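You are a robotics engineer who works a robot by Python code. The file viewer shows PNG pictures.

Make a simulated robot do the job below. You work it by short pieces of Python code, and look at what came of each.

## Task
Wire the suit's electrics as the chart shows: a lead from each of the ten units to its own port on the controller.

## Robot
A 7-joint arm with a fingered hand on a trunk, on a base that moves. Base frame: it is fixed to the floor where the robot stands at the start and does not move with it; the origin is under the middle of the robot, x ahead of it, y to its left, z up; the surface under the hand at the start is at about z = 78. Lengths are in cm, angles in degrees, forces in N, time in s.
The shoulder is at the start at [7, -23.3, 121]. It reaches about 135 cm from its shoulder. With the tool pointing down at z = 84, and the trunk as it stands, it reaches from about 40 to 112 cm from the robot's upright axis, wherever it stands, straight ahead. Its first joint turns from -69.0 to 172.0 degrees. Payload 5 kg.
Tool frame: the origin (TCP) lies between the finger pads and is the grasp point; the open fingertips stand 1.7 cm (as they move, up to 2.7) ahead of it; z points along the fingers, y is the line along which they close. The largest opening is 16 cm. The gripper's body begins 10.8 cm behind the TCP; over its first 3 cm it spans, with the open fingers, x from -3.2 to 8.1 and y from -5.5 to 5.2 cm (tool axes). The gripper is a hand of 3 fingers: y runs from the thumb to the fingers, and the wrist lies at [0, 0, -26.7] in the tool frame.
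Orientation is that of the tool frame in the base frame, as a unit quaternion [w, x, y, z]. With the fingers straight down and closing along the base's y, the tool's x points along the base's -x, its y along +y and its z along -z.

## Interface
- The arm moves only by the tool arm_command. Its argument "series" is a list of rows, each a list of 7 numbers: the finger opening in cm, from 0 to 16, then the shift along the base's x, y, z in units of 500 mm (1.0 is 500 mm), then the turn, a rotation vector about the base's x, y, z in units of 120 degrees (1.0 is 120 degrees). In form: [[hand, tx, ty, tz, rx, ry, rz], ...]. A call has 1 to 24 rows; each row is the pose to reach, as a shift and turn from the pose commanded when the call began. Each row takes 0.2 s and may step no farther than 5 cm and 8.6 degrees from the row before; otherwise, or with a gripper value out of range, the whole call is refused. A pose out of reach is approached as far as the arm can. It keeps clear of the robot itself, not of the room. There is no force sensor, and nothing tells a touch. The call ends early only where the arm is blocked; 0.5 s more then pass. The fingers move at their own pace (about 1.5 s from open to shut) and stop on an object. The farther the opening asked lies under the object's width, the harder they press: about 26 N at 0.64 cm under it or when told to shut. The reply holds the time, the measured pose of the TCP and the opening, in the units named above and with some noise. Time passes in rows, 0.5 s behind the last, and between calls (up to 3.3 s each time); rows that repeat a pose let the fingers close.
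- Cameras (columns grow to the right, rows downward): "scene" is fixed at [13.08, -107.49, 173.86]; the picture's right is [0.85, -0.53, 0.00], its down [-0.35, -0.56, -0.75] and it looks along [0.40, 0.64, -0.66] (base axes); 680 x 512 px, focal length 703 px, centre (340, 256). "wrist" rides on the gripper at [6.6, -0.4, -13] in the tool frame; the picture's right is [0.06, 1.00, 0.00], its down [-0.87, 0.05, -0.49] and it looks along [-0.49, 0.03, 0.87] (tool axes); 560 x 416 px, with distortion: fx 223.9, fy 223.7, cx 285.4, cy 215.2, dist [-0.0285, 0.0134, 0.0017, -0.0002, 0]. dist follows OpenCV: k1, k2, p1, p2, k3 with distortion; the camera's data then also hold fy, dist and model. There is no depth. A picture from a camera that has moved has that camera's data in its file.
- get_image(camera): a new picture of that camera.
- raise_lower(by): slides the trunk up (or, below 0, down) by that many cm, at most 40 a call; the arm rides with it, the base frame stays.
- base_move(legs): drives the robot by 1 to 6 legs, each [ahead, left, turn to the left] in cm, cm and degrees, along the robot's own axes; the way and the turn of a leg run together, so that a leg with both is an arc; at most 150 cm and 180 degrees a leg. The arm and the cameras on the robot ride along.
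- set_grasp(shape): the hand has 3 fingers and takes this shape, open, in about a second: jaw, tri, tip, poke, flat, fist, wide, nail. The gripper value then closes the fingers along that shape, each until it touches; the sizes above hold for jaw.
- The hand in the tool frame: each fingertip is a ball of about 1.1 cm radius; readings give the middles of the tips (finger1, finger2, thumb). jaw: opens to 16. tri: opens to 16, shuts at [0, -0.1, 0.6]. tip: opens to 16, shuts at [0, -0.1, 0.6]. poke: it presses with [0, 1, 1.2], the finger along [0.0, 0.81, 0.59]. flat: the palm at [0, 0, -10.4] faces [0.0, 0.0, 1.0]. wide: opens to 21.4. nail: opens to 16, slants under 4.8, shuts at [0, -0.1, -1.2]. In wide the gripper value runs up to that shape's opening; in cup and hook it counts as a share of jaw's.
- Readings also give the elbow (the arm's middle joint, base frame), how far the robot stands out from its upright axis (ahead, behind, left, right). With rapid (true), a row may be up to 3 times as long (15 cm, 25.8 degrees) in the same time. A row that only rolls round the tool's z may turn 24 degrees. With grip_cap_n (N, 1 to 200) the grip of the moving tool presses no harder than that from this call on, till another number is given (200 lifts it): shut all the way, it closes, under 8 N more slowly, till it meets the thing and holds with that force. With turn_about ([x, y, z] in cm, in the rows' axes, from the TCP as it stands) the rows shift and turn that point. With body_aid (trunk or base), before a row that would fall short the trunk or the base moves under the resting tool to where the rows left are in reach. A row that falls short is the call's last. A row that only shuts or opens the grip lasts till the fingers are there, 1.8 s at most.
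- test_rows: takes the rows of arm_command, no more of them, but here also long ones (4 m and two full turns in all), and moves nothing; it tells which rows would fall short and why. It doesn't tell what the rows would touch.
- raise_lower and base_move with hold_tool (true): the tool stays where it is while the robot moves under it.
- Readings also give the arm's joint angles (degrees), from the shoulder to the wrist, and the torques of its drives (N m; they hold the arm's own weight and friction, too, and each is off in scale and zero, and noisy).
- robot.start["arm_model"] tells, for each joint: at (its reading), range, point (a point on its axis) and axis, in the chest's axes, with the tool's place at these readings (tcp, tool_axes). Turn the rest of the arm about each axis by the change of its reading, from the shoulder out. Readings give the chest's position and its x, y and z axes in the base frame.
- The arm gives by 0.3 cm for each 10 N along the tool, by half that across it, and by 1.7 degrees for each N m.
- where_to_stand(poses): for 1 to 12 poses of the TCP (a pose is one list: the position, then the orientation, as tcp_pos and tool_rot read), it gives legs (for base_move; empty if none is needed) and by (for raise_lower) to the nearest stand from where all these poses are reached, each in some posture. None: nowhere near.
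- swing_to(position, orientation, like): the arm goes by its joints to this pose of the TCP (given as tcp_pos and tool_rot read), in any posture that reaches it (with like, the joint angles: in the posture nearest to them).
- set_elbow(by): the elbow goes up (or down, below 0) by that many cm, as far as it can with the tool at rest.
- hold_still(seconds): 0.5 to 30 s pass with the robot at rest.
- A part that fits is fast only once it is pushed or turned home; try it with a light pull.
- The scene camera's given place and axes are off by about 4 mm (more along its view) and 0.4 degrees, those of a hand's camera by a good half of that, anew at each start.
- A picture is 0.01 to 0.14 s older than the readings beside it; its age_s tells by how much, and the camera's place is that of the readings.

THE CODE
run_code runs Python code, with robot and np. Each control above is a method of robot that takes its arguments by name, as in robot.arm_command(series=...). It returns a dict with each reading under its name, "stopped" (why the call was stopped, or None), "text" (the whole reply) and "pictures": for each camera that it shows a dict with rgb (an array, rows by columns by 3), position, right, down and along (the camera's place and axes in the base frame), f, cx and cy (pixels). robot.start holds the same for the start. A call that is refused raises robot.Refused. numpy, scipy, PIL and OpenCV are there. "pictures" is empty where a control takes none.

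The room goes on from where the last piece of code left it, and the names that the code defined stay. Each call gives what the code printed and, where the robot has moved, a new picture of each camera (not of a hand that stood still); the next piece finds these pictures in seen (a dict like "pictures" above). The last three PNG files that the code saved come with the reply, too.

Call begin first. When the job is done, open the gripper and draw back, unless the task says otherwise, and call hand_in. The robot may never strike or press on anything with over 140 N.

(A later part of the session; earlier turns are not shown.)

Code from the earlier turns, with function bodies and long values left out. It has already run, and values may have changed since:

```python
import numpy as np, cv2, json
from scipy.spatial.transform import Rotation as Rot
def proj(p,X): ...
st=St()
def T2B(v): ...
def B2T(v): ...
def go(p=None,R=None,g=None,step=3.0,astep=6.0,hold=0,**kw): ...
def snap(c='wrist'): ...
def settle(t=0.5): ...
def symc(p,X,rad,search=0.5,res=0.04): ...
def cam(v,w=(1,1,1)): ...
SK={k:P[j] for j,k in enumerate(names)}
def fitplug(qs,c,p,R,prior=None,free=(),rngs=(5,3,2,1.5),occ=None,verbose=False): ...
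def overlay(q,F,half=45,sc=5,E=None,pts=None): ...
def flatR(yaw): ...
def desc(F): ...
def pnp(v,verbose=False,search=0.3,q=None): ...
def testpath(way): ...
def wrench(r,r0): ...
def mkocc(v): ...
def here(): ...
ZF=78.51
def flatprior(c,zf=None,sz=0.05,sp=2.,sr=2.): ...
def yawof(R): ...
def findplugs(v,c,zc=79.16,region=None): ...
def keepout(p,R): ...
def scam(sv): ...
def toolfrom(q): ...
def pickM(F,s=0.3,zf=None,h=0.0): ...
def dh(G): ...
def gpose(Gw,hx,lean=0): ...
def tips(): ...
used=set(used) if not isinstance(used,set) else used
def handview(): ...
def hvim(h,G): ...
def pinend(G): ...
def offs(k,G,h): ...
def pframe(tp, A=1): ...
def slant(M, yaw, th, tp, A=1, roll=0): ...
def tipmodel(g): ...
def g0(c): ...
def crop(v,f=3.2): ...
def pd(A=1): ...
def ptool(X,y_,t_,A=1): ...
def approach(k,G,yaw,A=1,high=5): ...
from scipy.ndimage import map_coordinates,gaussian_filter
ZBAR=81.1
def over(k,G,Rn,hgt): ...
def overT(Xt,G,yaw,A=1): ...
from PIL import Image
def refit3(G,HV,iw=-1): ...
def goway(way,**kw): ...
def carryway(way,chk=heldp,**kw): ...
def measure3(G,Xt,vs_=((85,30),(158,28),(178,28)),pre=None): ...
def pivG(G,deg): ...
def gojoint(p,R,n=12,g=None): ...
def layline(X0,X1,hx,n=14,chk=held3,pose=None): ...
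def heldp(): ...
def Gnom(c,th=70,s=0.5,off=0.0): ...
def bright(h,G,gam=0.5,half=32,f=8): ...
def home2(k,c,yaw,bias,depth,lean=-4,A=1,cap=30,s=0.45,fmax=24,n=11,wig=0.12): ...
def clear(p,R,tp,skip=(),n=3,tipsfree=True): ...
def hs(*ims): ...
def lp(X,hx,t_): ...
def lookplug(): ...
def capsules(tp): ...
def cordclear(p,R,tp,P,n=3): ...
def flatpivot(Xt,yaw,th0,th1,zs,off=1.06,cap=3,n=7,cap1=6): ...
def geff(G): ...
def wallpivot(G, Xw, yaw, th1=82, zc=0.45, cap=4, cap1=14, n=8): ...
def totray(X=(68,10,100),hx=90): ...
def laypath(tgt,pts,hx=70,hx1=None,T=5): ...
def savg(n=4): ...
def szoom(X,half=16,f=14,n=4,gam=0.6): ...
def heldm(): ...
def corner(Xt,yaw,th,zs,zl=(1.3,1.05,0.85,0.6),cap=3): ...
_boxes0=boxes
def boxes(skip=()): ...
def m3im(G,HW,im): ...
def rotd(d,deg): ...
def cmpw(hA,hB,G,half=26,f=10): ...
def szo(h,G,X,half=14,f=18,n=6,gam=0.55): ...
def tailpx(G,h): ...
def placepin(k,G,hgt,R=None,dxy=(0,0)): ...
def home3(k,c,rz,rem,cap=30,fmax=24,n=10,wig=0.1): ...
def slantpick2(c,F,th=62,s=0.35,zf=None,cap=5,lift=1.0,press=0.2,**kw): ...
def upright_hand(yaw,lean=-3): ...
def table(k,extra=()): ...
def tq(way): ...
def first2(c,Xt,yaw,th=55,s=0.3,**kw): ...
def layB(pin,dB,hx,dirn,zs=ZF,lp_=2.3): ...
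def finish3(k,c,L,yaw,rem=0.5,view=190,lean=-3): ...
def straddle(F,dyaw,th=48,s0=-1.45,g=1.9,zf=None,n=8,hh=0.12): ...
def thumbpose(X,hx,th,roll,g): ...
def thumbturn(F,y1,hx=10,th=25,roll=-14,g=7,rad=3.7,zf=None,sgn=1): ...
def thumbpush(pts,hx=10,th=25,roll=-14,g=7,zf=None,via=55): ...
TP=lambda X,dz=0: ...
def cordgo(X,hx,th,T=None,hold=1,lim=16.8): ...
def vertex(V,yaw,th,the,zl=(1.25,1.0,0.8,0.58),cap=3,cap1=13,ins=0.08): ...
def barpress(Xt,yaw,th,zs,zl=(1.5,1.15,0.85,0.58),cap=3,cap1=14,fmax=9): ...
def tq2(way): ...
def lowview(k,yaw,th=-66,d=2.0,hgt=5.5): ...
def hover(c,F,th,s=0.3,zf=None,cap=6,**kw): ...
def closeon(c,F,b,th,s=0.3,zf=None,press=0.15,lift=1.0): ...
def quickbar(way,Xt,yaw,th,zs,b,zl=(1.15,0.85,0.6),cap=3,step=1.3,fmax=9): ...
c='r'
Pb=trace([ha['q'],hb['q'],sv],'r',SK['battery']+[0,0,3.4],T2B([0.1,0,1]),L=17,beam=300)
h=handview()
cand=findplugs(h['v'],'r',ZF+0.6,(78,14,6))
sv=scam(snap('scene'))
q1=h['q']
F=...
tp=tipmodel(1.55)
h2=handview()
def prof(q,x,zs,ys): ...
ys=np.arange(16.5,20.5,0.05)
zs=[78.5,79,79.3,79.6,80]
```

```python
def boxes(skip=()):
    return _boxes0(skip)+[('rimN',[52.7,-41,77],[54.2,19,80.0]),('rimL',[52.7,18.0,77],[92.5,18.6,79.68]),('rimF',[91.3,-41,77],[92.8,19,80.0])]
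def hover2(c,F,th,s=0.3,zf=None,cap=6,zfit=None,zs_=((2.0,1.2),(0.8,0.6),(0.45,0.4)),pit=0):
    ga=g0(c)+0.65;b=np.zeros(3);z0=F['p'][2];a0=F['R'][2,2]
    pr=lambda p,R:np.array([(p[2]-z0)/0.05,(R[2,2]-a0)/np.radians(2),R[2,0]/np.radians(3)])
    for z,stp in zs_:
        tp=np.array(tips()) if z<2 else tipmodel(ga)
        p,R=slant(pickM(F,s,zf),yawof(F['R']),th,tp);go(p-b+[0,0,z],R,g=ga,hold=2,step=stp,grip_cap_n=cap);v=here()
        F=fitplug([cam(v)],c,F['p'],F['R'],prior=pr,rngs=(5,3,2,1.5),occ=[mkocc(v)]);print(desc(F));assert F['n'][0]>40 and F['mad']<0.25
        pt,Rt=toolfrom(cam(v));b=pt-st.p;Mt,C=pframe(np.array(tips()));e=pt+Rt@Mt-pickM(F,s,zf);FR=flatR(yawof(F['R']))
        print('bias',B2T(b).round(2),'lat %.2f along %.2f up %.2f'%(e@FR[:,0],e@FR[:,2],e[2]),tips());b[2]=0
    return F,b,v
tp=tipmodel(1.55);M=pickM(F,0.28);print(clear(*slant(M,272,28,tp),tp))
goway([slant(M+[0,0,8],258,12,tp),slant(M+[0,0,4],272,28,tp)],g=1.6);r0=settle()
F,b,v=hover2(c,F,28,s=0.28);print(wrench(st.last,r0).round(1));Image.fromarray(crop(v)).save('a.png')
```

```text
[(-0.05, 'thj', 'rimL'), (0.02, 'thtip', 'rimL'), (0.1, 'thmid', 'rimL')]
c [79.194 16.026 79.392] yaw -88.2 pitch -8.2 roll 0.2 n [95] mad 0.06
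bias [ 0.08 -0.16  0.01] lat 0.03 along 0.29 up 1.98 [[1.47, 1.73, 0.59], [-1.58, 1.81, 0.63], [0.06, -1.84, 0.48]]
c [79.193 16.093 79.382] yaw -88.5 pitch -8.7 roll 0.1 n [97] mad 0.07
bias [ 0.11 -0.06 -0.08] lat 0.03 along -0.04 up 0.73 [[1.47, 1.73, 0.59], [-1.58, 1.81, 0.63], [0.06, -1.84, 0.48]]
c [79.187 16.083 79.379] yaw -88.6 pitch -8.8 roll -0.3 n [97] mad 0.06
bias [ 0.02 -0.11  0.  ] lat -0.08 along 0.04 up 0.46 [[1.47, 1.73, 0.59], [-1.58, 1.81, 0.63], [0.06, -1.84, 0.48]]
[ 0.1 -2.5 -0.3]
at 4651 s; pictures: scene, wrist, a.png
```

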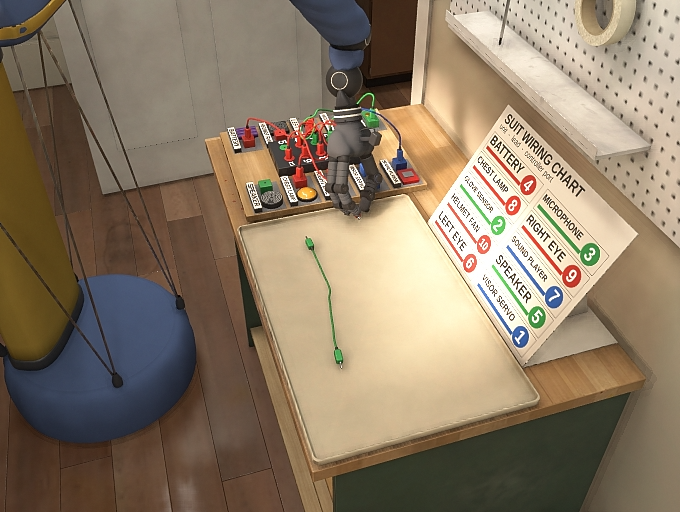

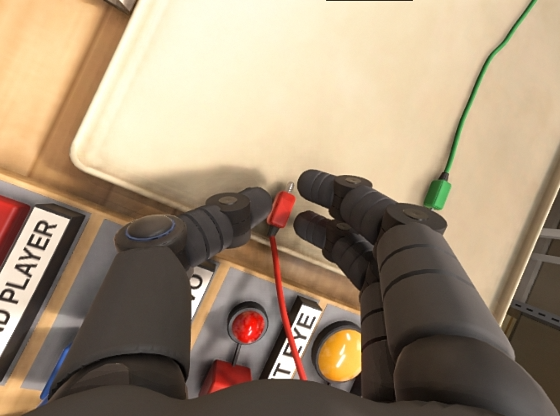

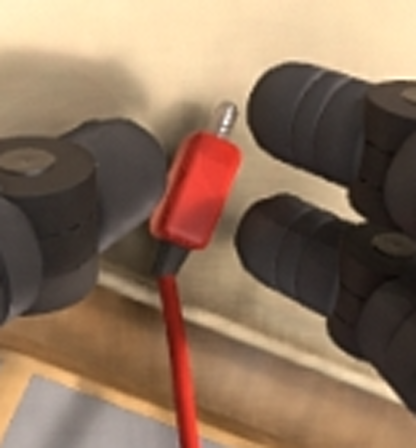

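```python
G,im0=closeon(c,F,b,28,s=0.28,press=0.1);Image.fromarray(im0).save('b.png');assert pd()>3.0
im=quickbar([ptool([78.2,17,82.4],271,33),ptool([75.2,19.8,83.1],269,40)],[74.6,22.25],268,42,ZBAR,b,zl=(1.15,0.85,0.6,0.48));Image.fromarray(im).save('a.png')
```

```text
F [0.6 0.2 5.9] h [2.33 1.2  1.29] [[1.54, 0.56, 0.37], [-1.47, 1.58, 0.78], [0.0, -1.09, 0.34]] 3.08
[[1.51, 0.7, 0.55], [-1.55, 1.41, 0.68], [0.0, -1.36, 0.38]] 3.19 th_eff 36 yaw -0 s 0.37 off -0.27
[[1.52, 0.62, 0.51], [-1.48, 1.34, 0.56], [0.0, -1.36, 0.38]] 3.08
0.85 [0.1 0.3 1.6] [[1.52, 0.62, 0.51], [-1.48, 1.34, 0.56], [-0.01, -1.3, 0.39]] 3.03
0.6 [ 0.1 -0.9  2.2] [[1.52, 0.62, 0.51], [-1.48, 1.34, 0.56], [-0.01, -1.3, 0.39]] 3.03
0.48 [0.  0.5 5.6] [[1.58, 0.71, 0.47], [-1.48, 1.34, 0.56], [-0.01, -1.3, 0.39]] 3.03
tips h [2.24 0.74 0.64] [74.62 22.3  81.79]
at 4665 s; pictures: scene, wrist, b.png, a.png
```

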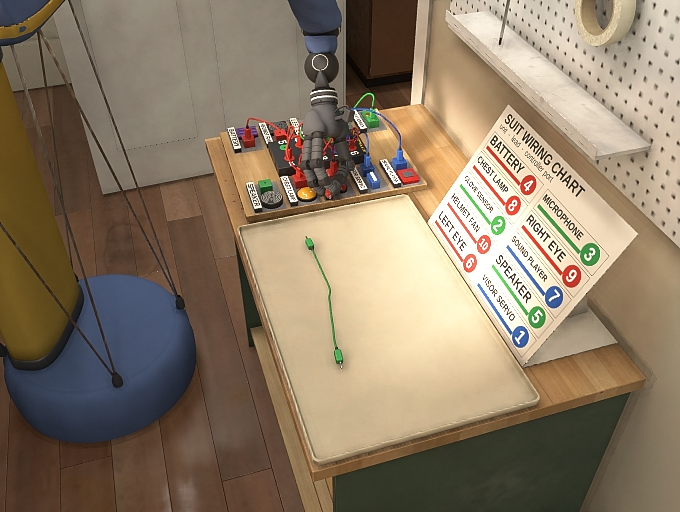

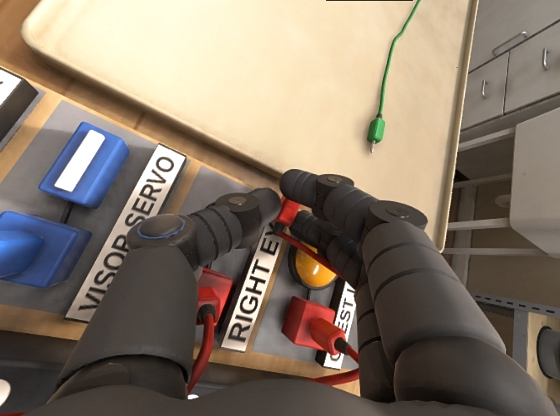

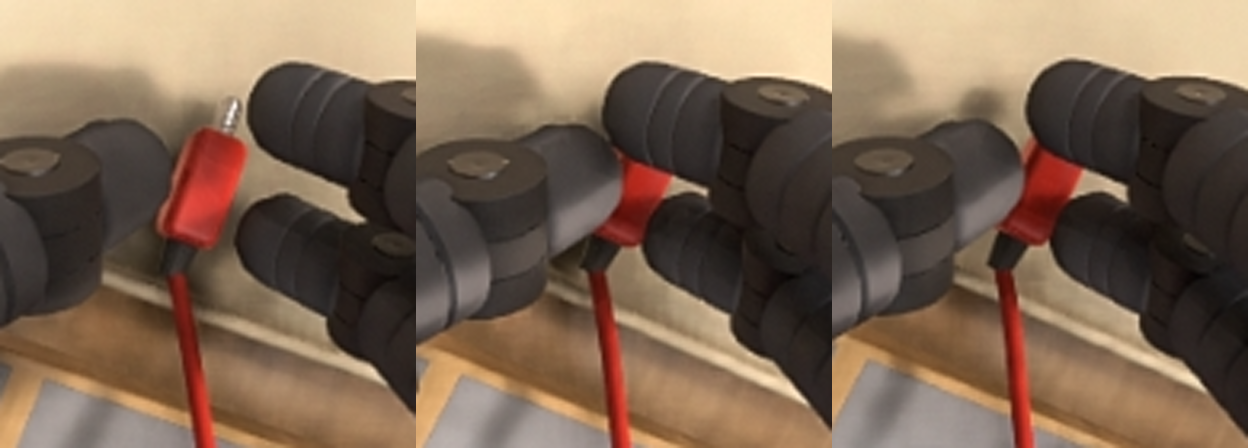

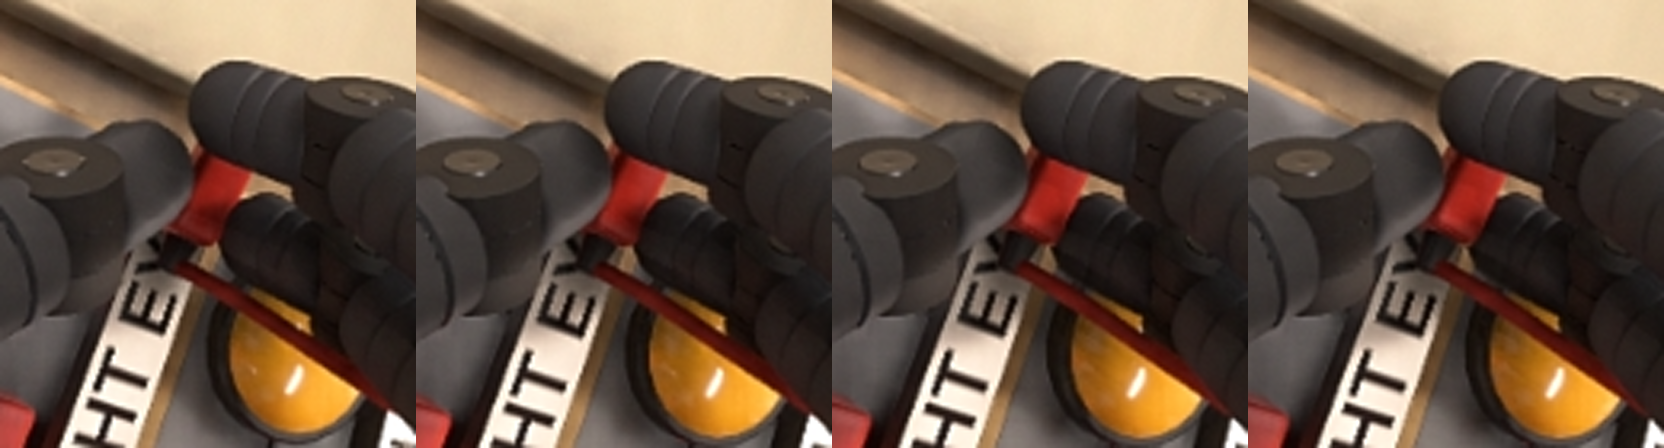

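```python
h=handview();q=dict(h['q']);q.pop('f32',None);a=flatR(268)[:,2]
F=fitplug([q,scam(snap('scene'))],c,T2B([74.62,22.3,ZBAR+0.64])+a*0.4,flatR(268),prior=flatprior(c,ZBAR,sz=0.03,sp=3,sr=3),rngs=(4,3,2,1.5),occ=[mkocc(h['v']),None]);print(desc(F))
G=dict(F);G['p']=h['Rt'].T@(F['p']-h['pt']);G['R']=h['Rt'].T@F['R'];print(geff(G));im=overlay(q,F,32,6)
go(st.p+[0,0,0.03],hold=5,grip_cap_n=13);go(st.p+T2B([0,-1.5,2.6]),step=0.7);print(tips(),'%.2f'%pd())
carryway([ptool([73,18,86],245,15)],step=1.2,astep=4);h=handview()
Image.fromarray(np.hstack([im,hvim(h,G)])).save('a.png')
sv=scam(snap('scene'));Image.fromarray(cv2.resize(sv['rgb'][100:260,230:410],None,fx=6,fy=6,interpolation=cv2.INTER_CUBIC)).save('b.png')
```

```text
c [74.378 21.547 81.725] yaw -88.5 pitch -0.1 roll 0.2 n [7, 47] mad 0.19
th_eff 42 yaw -5 s 0.75 off -0.07
[[1.52, 0.49, 0.52], [-1.52, 1.29, 0.7], [0.01, -1.16, 0.4]] 2.90
at 4671 s; pictures: scene, wrist, a.png, b.png
```

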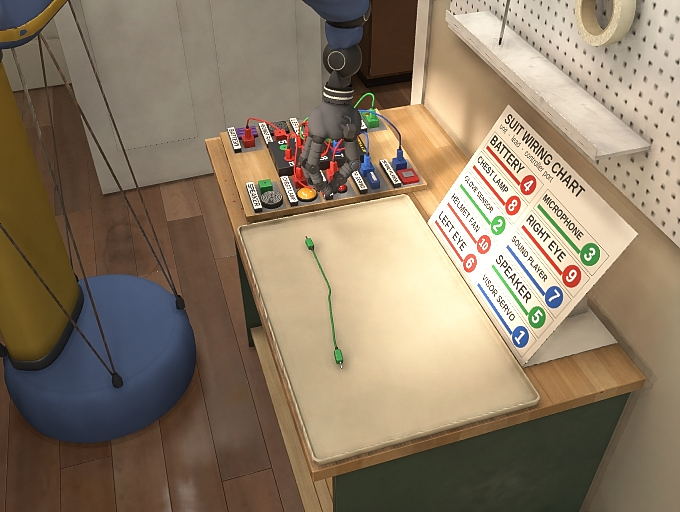

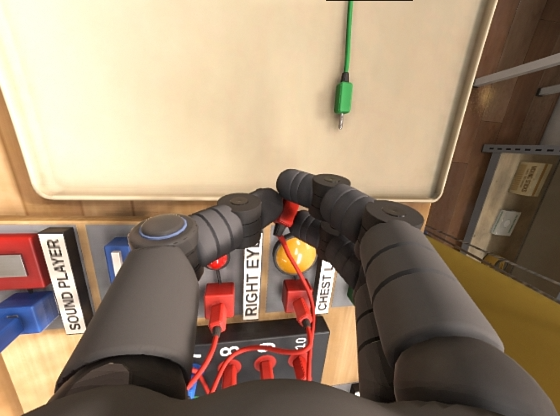

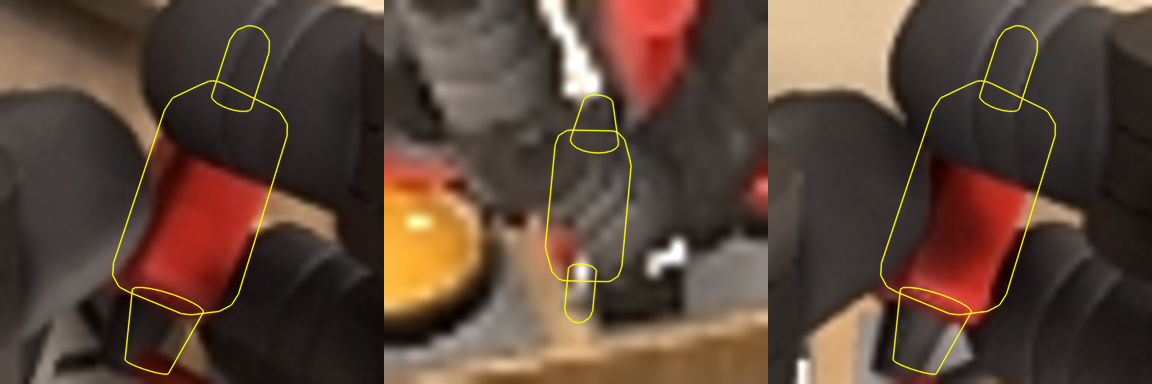

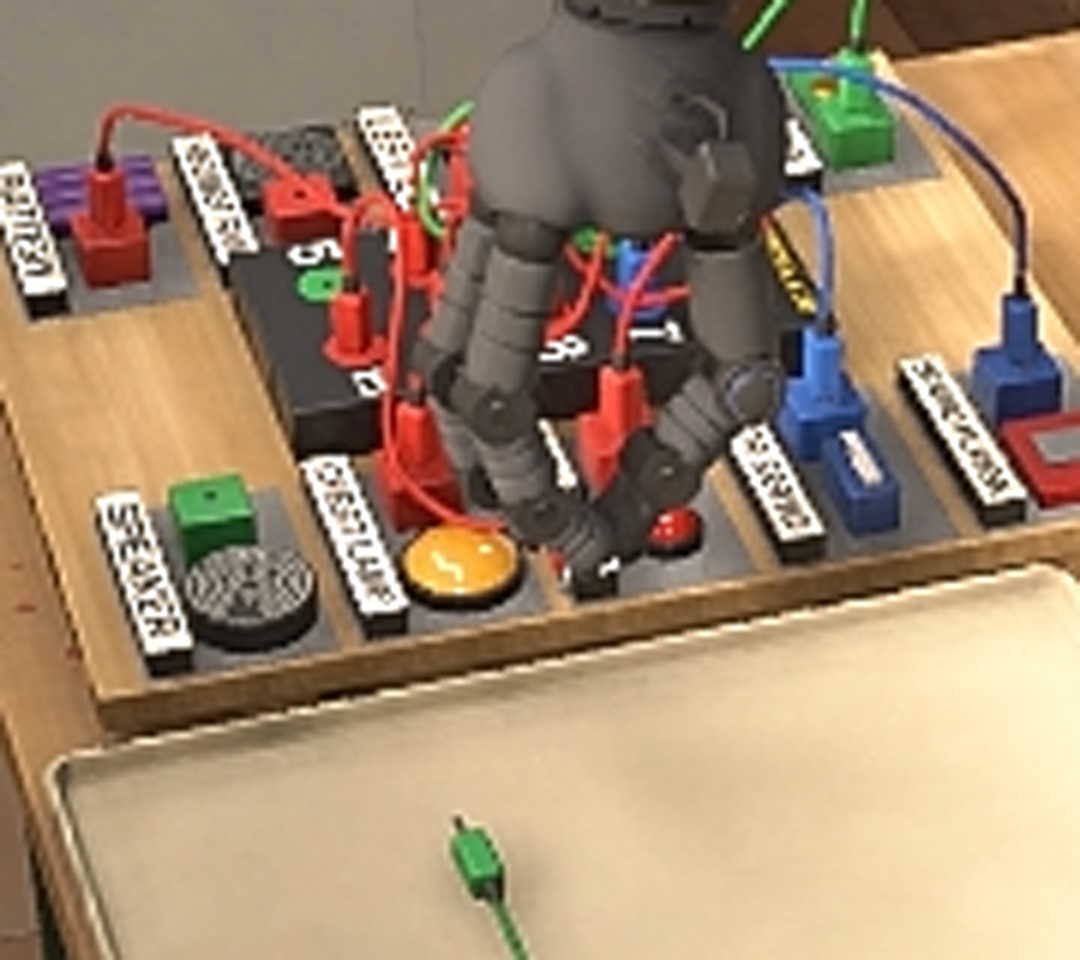

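```python
G=Gnom(c,42,0.45,0.05)
carryway([ptool([67,19,87],220,0),ptool([64.5,23,87.3],195,0),ptool([65.2,27.5,86.5],180,0)],step=1.2,astep=5)
h=handview();print(tips())
sv=scam(snap('scene'));Image.fromarray(np.hstack([hvim(h,G),cv2.resize(sv['rgb'][100:228,220:348],None,fx=3,fy=3,interpolation=cv2.INTER_CUBIC)])).save('a.png')
```

```text
[[1.52, 0.49, 0.52], [-1.52, 1.29, 0.7], [0.01, -1.16, 0.4]]
at 4676 s; pictures: scene, wrist, a.png
```

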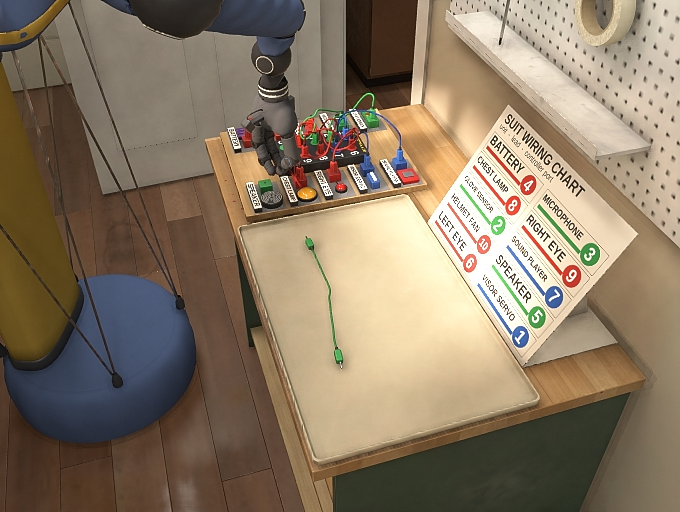

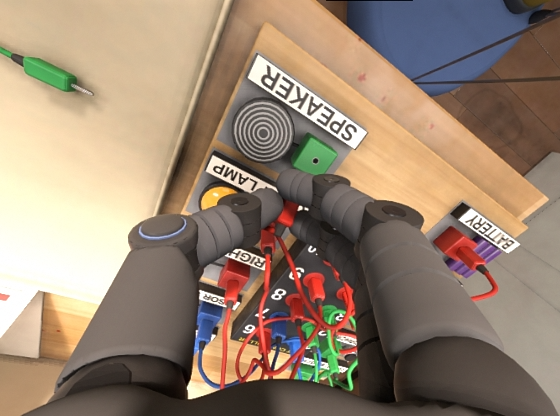

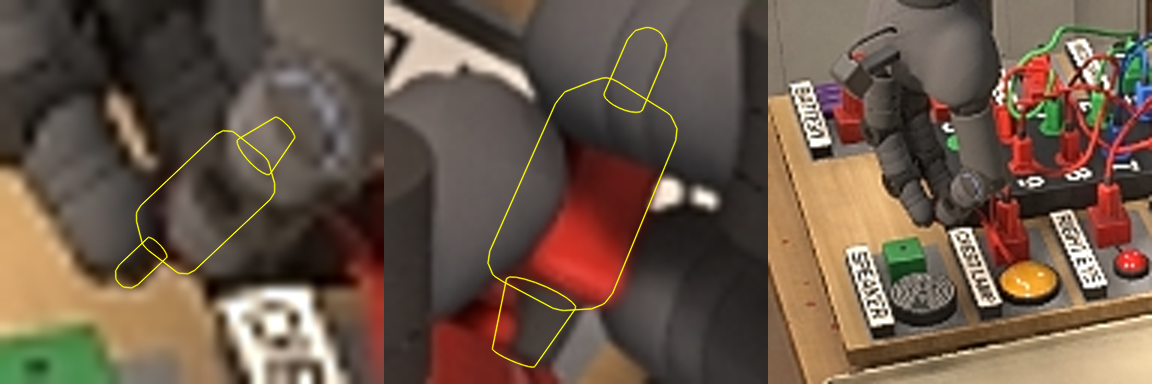

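```python
G3,im=wallpivot(G,(62.9,28.67,82.1),180,th1=88,cap=5,cap1=15);Image.fromarray(im).save('a.png');print(geff(G3))
```

```text
[(0.41, 'f1tip', 'blk_speaker'), (1.31, 'f2tip', 'bar66'), (1.31, 'thtip', 'bar66')] [(1.12, 'f1tip', 'blk_speaker'), (1.21, 'f2tip', 'blk_speaker'), (1.21, 'thtip', 'blk_speaker')]
[ 1.3 -1.6  1.8] [[1.47, 0.58, 0.51], [-1.53, 1.37, 0.56], [0.04, -1.29, 0.41]] 3.09
[[1.49, 0.27, 0.59], [-1.53, 1.37, 0.56], [0.02, -1.25, 0.51]] 3.04
th_eff 88 yaw -5 s 0.46 off -0.05
at 4685 s; pictures: scene, wrist, a.png
```

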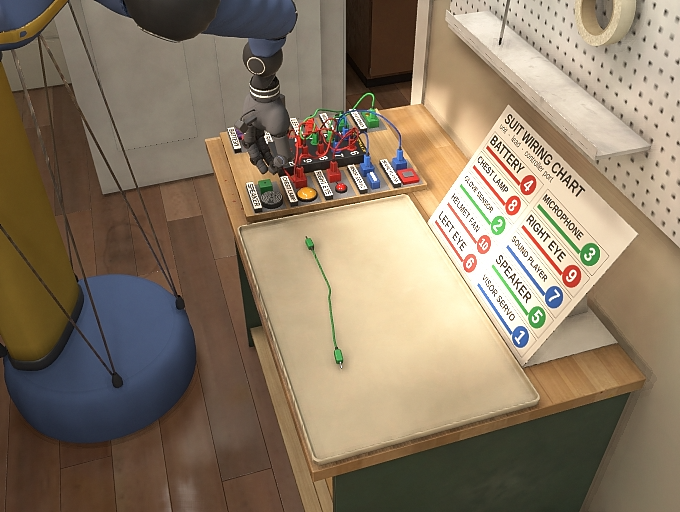

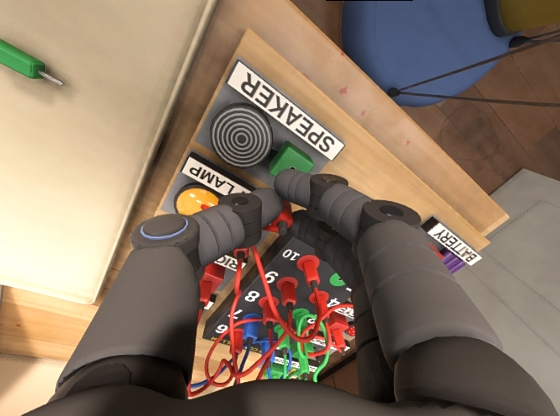

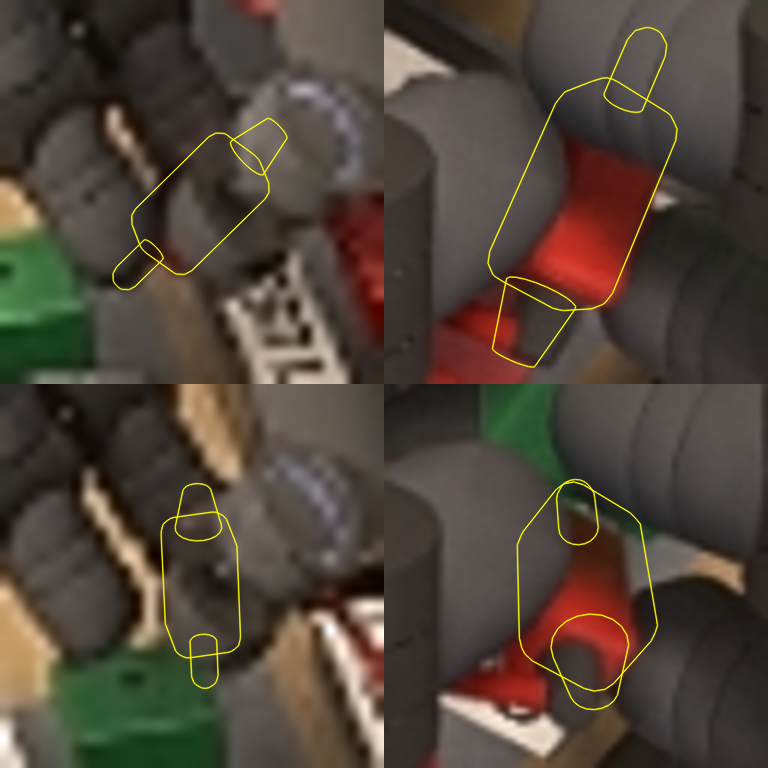

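```python
carryway([ptool([62.5,29,91],175,0),ptool([61,34,97],150,0)],step=1.3,astep=5)
h=handview();sv=scam(snap('scene'));Image.fromarray(np.hstack([hvim(h,G3),cv2.resize(sv['rgb'][60:188,220:348],None,fx=3,fy=3,interpolation=cv2.INTER_CUBIC)])).save('a.png');print(tips())
```

```text
[[1.49, 0.27, 0.59], [-1.53, 1.37, 0.56], [0.02, -1.25, 0.51]]
at 4689 s; pictures: scene, wrist, a.png
```

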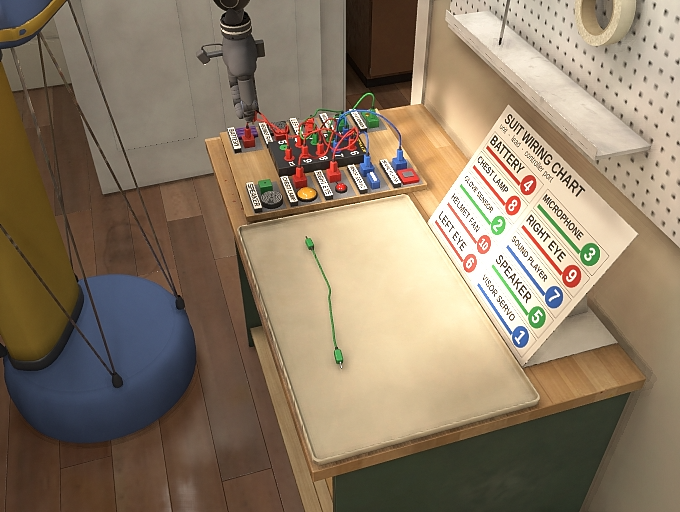

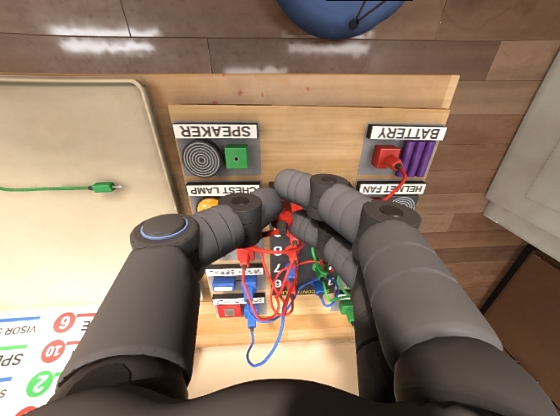

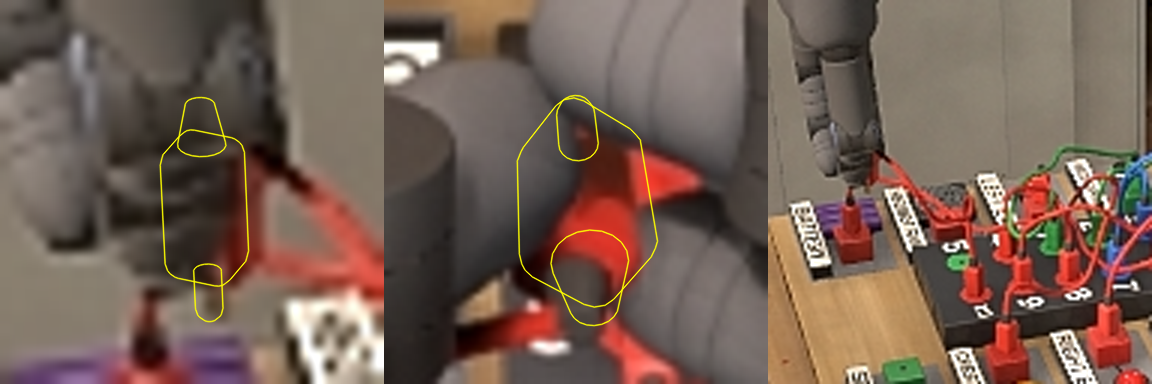

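```python
G,HW,im=measure3(pivG(G3,6),[63,40,97],vs_=((190,26),(150,28),(100,28)));print(geff(G));Image.fromarray(m3im(G,HW,im)).save('a.png')
```

```text
[[1.5, 0.21, 0.46], [-1.45, 1.29, 0.79], [-0.04, -1.24, 0.5]]
[[1.5, 0.21, 0.46], [-1.45, 1.29, 0.79], [-0.04, -1.24, 0.5]]
[[1.5, 0.21, 0.46], [-1.45, 1.29, 0.79], [-0.04, -1.24, 0.5]]
c [-1.04 -0.07  1.04] ax [ 0.1  -0.09  0.99] phi 6 x [ 0.48 -0.87 -0.12] tip [-0.83 -0.24  3.05] n [27, 45, 52, 30] mad 0.12
c [-1.03 -0.07  1.04] ax [ 0.11 -0.09  0.99] phi 6 x [ 0.49 -0.86 -0.13] tip [-0.81 -0.25  3.05] n [27, 45, 57, 31] mad 0.13
pin offsets [(np.float64(-0.11), 48), (np.float64(-0.16), 58), (np.float64(-0.17), 58)]
pinfix c [-0.9  -0.1   1.03] ax [ 0.14 -0.09  0.99] phi 8 x [ 0.48 -0.86 -0.15] tip [-0.62 -0.29  3.03] n [27, 45, 57, 31] mad 0.13
th_eff 86 yaw -3 s 0.37 off -0.23
at 4700 s; pictures: scene, wrist, a.png
```

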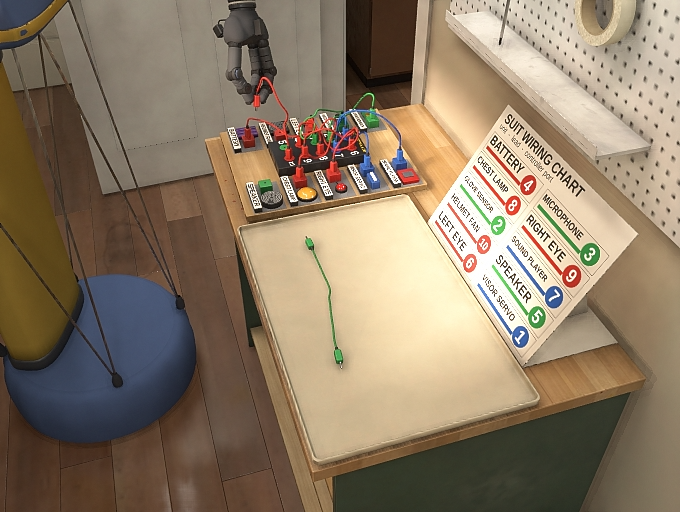

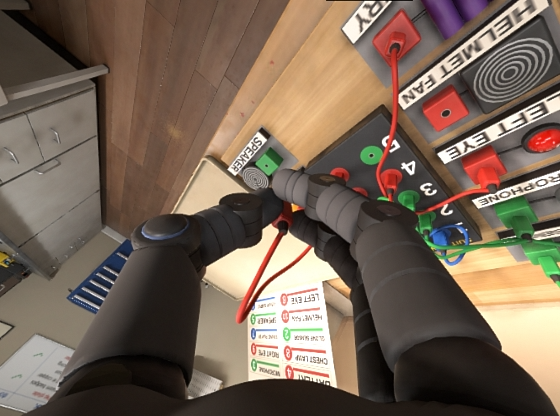

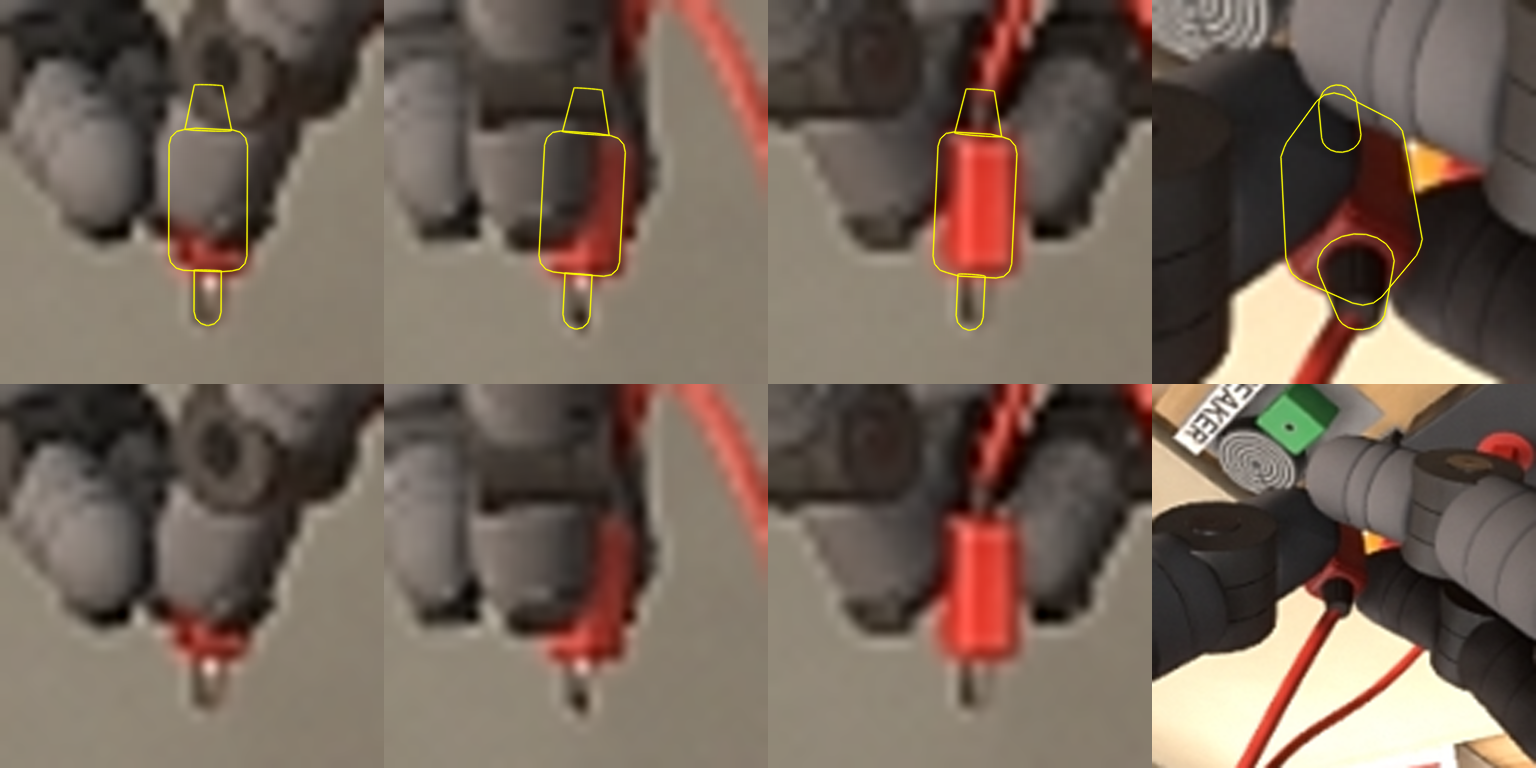

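```python
def avgG(A,B,w=0.5):
    Gm=dict(A);Gm['p']=A['p']*(1-w)+B['p']*w;Gm['R']=Rot.from_matrix([A['R'],B['R']]).mean(weights=[1-w,w]).as_matrix();return Gm
G1=refit3(G,HW);Gp=G;G=avgG(G1,Gp,0.45);print(dh(G),geff(G))
tp=np.array(tips())
for yw in (70,85,100,115,130,150,175):
    Rn=ptool([0,0,0],yw,0)[1];p,R=over('fan',G,Rn,-1.0)
    print(yw,clear(p,R,tp,n=4),cordclear(p,R,tp,Pb,2),testpath([(p+[0,0,3],R)]),keepout(p,R))
```

```text
c [-1.03 -0.07  1.04] ax [ 0.1  -0.09  0.99] phi 6 x [ 0.49 -0.87 -0.13] tip [-0.82 -0.24  3.05] n [27, 45, 52, 30] mad 0.12
c [-0.97 -0.08  1.03] ax [ 0.12 -0.09  0.99] phi 7 x [ 0.49 -0.86 -0.14] tip [-0.73 -0.26  3.04] n [27, 45, 52, 30] mad 0.12 th_eff 87 yaw -2 s 0.36 off -0.27
70 [(0.51, 'thtip', 'blk_fan'), (0.62, 'f2tip', 'blk_fan'), (0.98, 'f1tip', 'blk_fan'), (1.64, 'thtip', 'farbar66')] [(0.77, 'thprox', 4, 1.5), (0.94, 'thmid', 4, 0.9)] True None
85 [(0.53, 'thtip', 'blk_fan'), (0.62, 'f2tip', 'blk_fan'), (0.91, 'f1tip', 'blk_fan'), (1.59, 'thtip', 'farbar66')] [(-0.17, 'thmid', 5, 0.8), (-0.15, 'thprox', 5, 1.4)] True None
100 [(0.54, 'thtip', 'blk_fan'), (0.61, 'f2tip', 'blk_fan'), (0.76, 'f1tip', 'blk_fan'), (1.58, 'thtip', 'farbar66')] [(-0.84, 'thmid', 7, 0.4), (-0.12, 'thprox', 6, 1.5)] True None
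115 [(0.53, 'thtip', 'blk_fan'), (0.61, 'f2tip', 'blk_fan'), (0.7, 'f1tip', 'blk_fan'), (1.51, 'f1tip', 'farbar66')] [(-1.06, 'thmid', 9, 0.1), (0.44, 'thprox', 8, 1.7)] True None
130 [(0.51, 'thtip', 'blk_fan'), (0.61, 'f2tip', 'blk_fan'), (0.8, 'f1tip', 'blk_fan'), (1.49, 'f1tip', 'farbar66')] [(-1.04, 'thmid', 10, 0.2), (0.45, 'thj', 10, -1.5)] True None
150 [(0.5, 'thtip', 'blk_fan'), (0.61, 'f2tip', 'blk_fan'), (0.96, 'f1tip', 'blk_fan'), (1.49, 'f1tip', 'farbar66')] [(-0.62, 'thmid', 12, 0.1), (0.33, 'thj', 12, -1.1)] True None
175 [(0.53, 'thtip', 'blk_fan'), (0.62, 'f2tip', 'blk_fan'), (0.91, 'f1tip', 'blk_fan'), (1.49, 'f1tip', 'farbar66')] [(0.62, 'thmid', 14, 0.5), (0.94, 'thj', 14, -0.6)] True None
at 4700 s; pictures: scene, wrist
```

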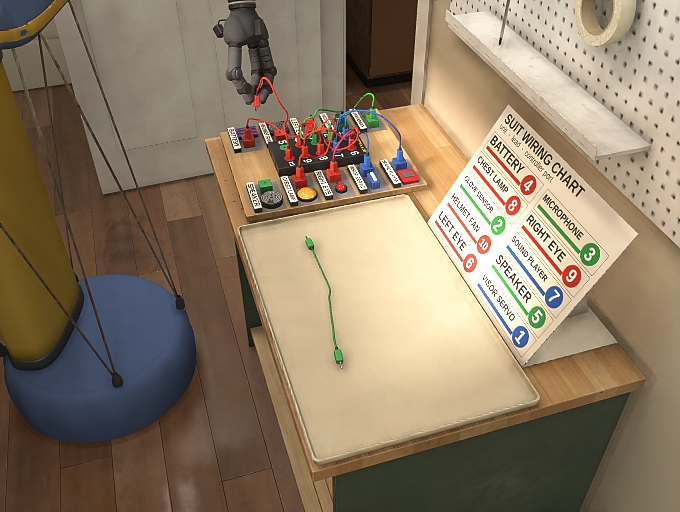

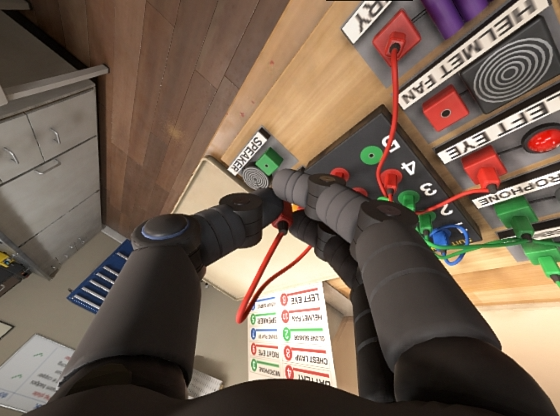

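```python
carryway([overT([66,45,94],G,140),overT([69.7,49.5,90],G,175),overT([69.7,48.9,84.5],G,175)],step=1.2,astep=5)
h=approach('fan',G,175,high=1.8)
Image.fromarray(np.vstack([cmpw(HW[-1],h,G,28,9),szo(h,G,SK['fan']+[0,0,1.5],n=8)])).save('a.png')
```

```text
off [-0.18  0.01  0.57] ax [-0.  0. -1.] [[1.5, 0.21, 0.46], [-1.58, 1.29, 0.8], [-0.04, -1.24, 0.5]]
off [-0.11  0.04  0.43] ax [-0.  0. -1.] [[1.5, 0.21, 0.46], [-1.58, 1.29, 0.8], [-0.04, -1.24, 0.5]]
off [-0.08  0.08  0.4 ] ax [-0.  0. -1.] [[1.5, 0.21, 0.46], [-1.58, 1.29, 0.8], [-0.04, -1.24, 0.5]]
at 4712 s; pictures: scene, wrist, a.png
```

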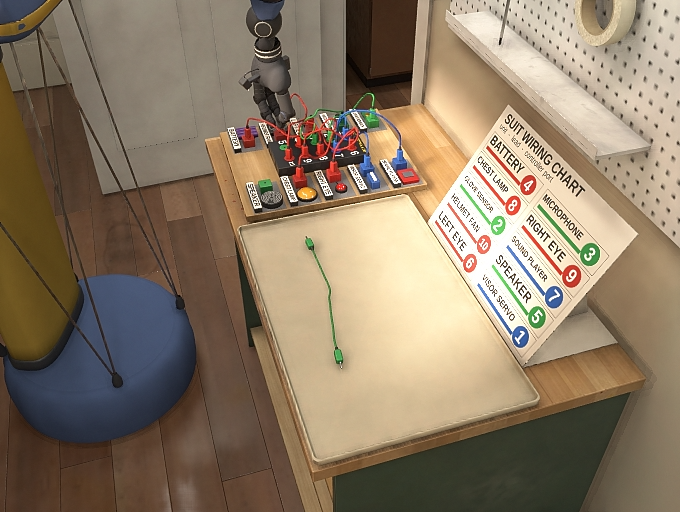

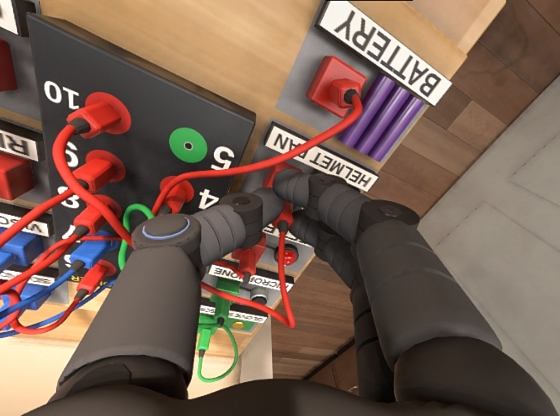

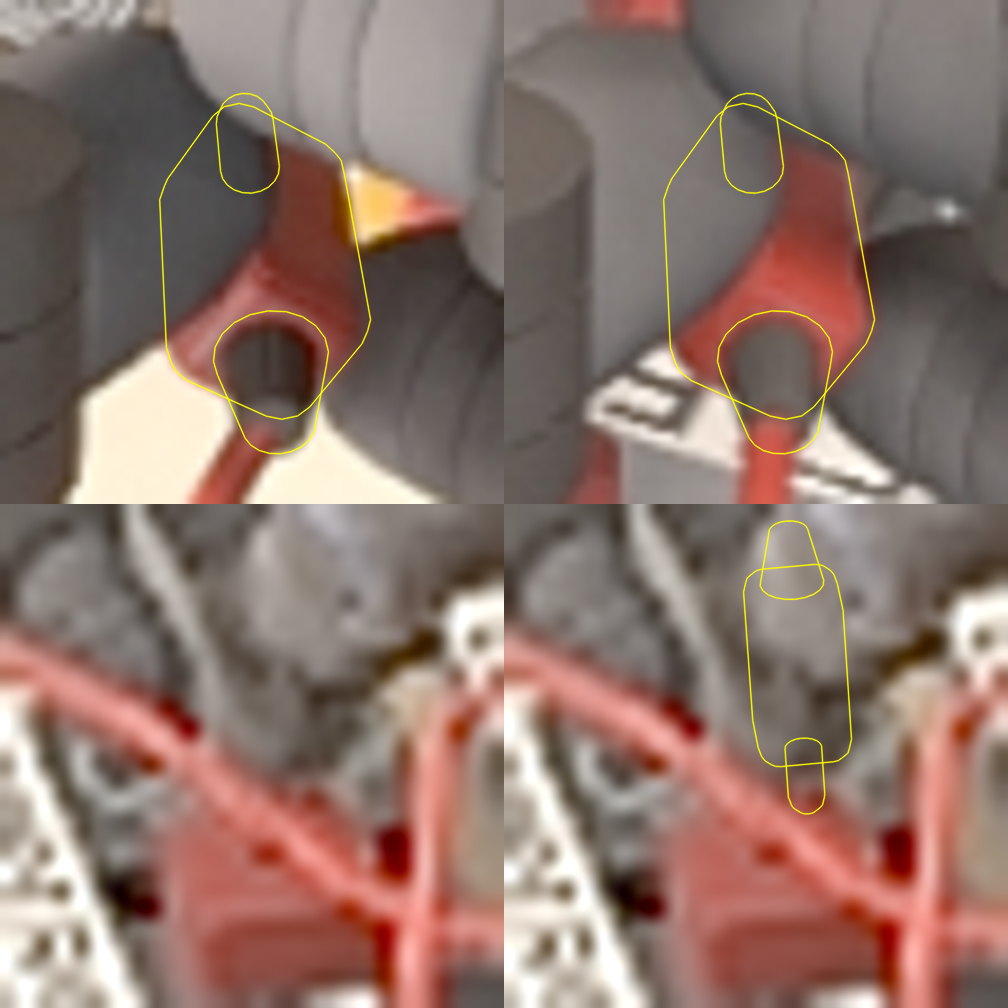

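```python
print(offs('fan',G,h))
for i in range(2):
    h=handview();o,a=offs('fan',G,h);pt,Rt=toolfrom(cam(h['v']));print(o.round(2),'by readings',B2T(pt+Rt@pinend(G)-SK['fan']).round(2),'cmd',B2T(st.p+st.R@pinend(G)-SK['fan']).round(2))
sv=scam(snap('scene'));u=proj(sv,SK['fan']+[0,0,1.5]).round();print((proj(sv,SK['fan'])-(u-14)+.5)*18,(proj(sv,h['pt']+h['Rt']@pinend(G))-(u-14)+.5)*18)
print(pnp(h['v'])[1:])
```

```text
(array([ 0.413, -0.177,  0.664]), array([ 0.   ,  0.002, -1.   ]))
[ 0.41 -0.18  0.66] by readings [ 0.41 -0.18  0.66] cmd [ 0.36 -0.14  0.66]
[ 0.41 -0.18  0.66] by readings [ 0.41 -0.18  0.66] cmd [ 0.36 -0.14  0.66]
[274.333 347.366] [303.659 307.26 ]
([], None)
at 4713 s; pictures: scene, wrist
```

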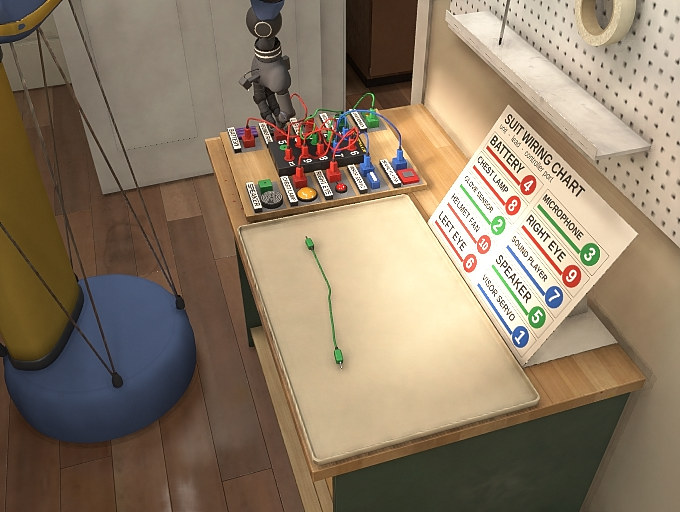

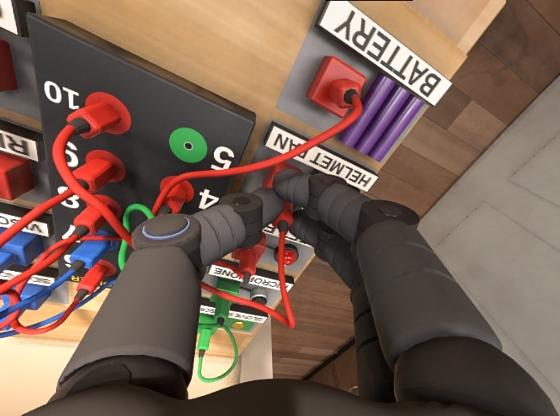

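```python
q=cam(h['v']);print(proj(q,SK['5']),symc(q,SK['5'],1.25,0.3),B2T(symc(q,SK['5'],1.25,0.7)[0]-SK['5']),symc(q,SK['5'],1.25,0.7)[1:])
im=cv2.resize(q['rgb'],None,fx=3,fy=3,interpolation=cv2.INTER_CUBIC)
def poly(P,col=(0,255,255)):
    u=(proj(q,np.array(P))+.5)*3-.5;cv2.polylines(im,[np.round(u*16).astype(np.int32)],True,col,1,cv2.LINE_AA,4)
for k_ in ('5','10','9','4'): poly([SK[k_]+1.25*np.array([np.cos(a),np.sin(a),0]) for a in np.linspace(0,6.28,30)])
for k_ in ('battery','fan'): poly([SK[k_]+T2B([1.2*a,1.2*b_,0]) for a,b_ in ((1,1),(1,-1),(-1,-1),(-1,1))])
poly([T2B([x,y,82.5]) for x,y in ((65.72,32.7),(65.72,38),(65.72,44.65),(72,44.65),(72,38),(72,32.7))])
Image.fromarray(im[:750,:1300]).save('a.png')
```

```text
[187.781 145.566] (array([77.579, 21.083, 82.506]), np.float64(0.3893091678619385), np.float32(18.361933)) [-0.028  0.017  0.   ] (np.float64(0.3893091678619385), np.float32(18.361933))
at 4713 s; pictures: a.png
```

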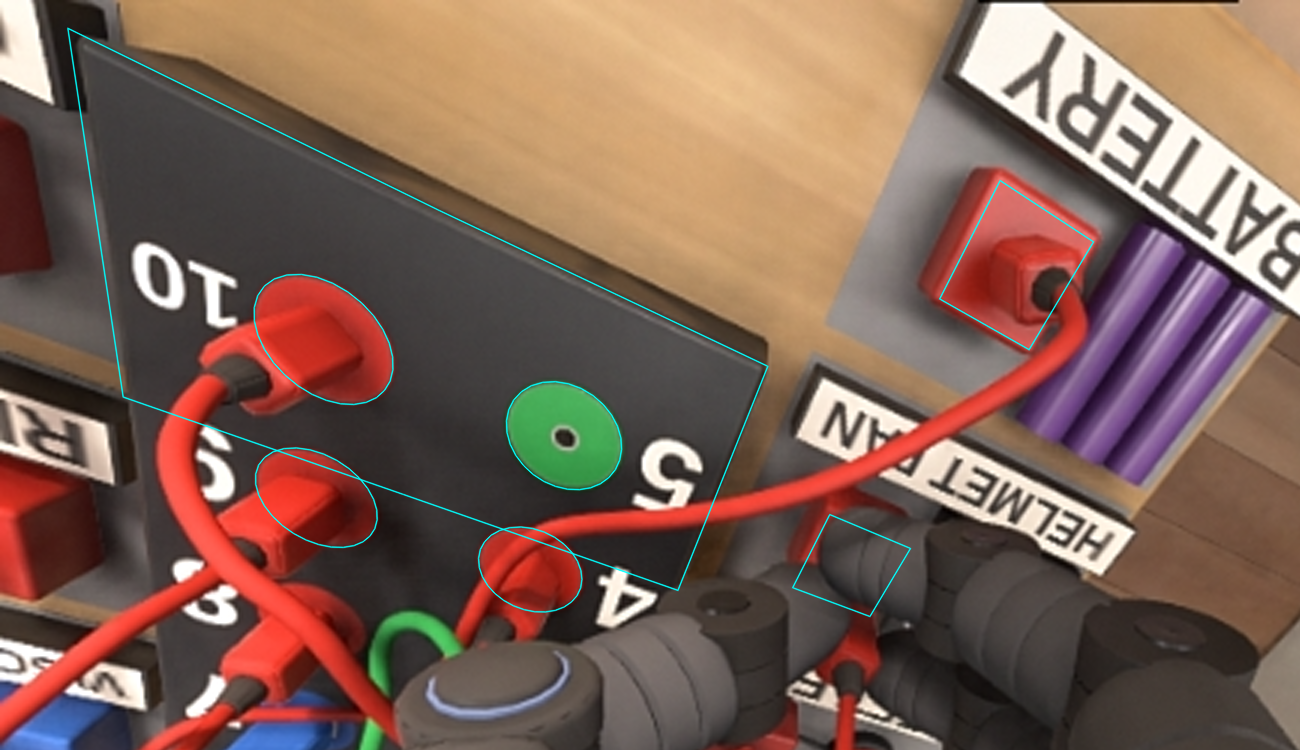

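```python
used.add('fan')
def ringov(q,ks=('5','10','9','4'),bl=('battery','fan','speaker','chest'),f=3):
    im=cv2.resize(q['rgb'],None,fx=f,fy=f,interpolation=cv2.INTER_CUBIC)
    def poly(P,col=(0,255,255)):
        P=np.array(P)
        if ((P-q['position'])@q['along']).min()<3: return
        u=(proj(q,P)+.5)*f-.5
        if np.abs(u).max()<4000: cv2.polylines(im,[np.round(u*16).astype(np.int32)],True,col,1,cv2.LINE_AA,4)
    for k_ in ks: poly([SK[k_]+1.25*np.array([np.cos(a),np.sin(a),0]) for a in np.linspace(0,6.28,30)])
    for k_ in bl: poly([SK[k_]+T2B([1.2*a,1.2*b_,0]) for a,b_ in ((1,1),(1,-1),(-1,-1),(-1,1))])
    return im
for i in range(3):
    h=handview();o,a=offs('fan',G,h);d5=B2T(symc(h['q'],SK['5'],1.2,0.3)[0]-SK['5']);print(o.round(2),d5.round(2))
    o=o-d5
    if np.linalg.norm(o[:2])<0.06: break
    go(st.p-T2B(o-[0,0,0.45]),hold=1)
h=handview();print(offs('fan',G,h)[0].round(2))
Image.fromarray(np.vstack([cmpw(HW[-1],h,G,28,9),szo(h,G,SK['fan']+[0,0,1.5],n=8)])).save('a.png')
```

```text
[ 0.41 -0.18  0.66] [-0.03  0.03  0.  ]
[-0.05 -0.01  0.37] [-0.04  0.06  0.  ]
[-0.05  0.04  0.54] [-0.05 -0.01  0.  ]
[-0.06  0.04  0.54]
at 4716 s; pictures: scene, wrist, a.png
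```

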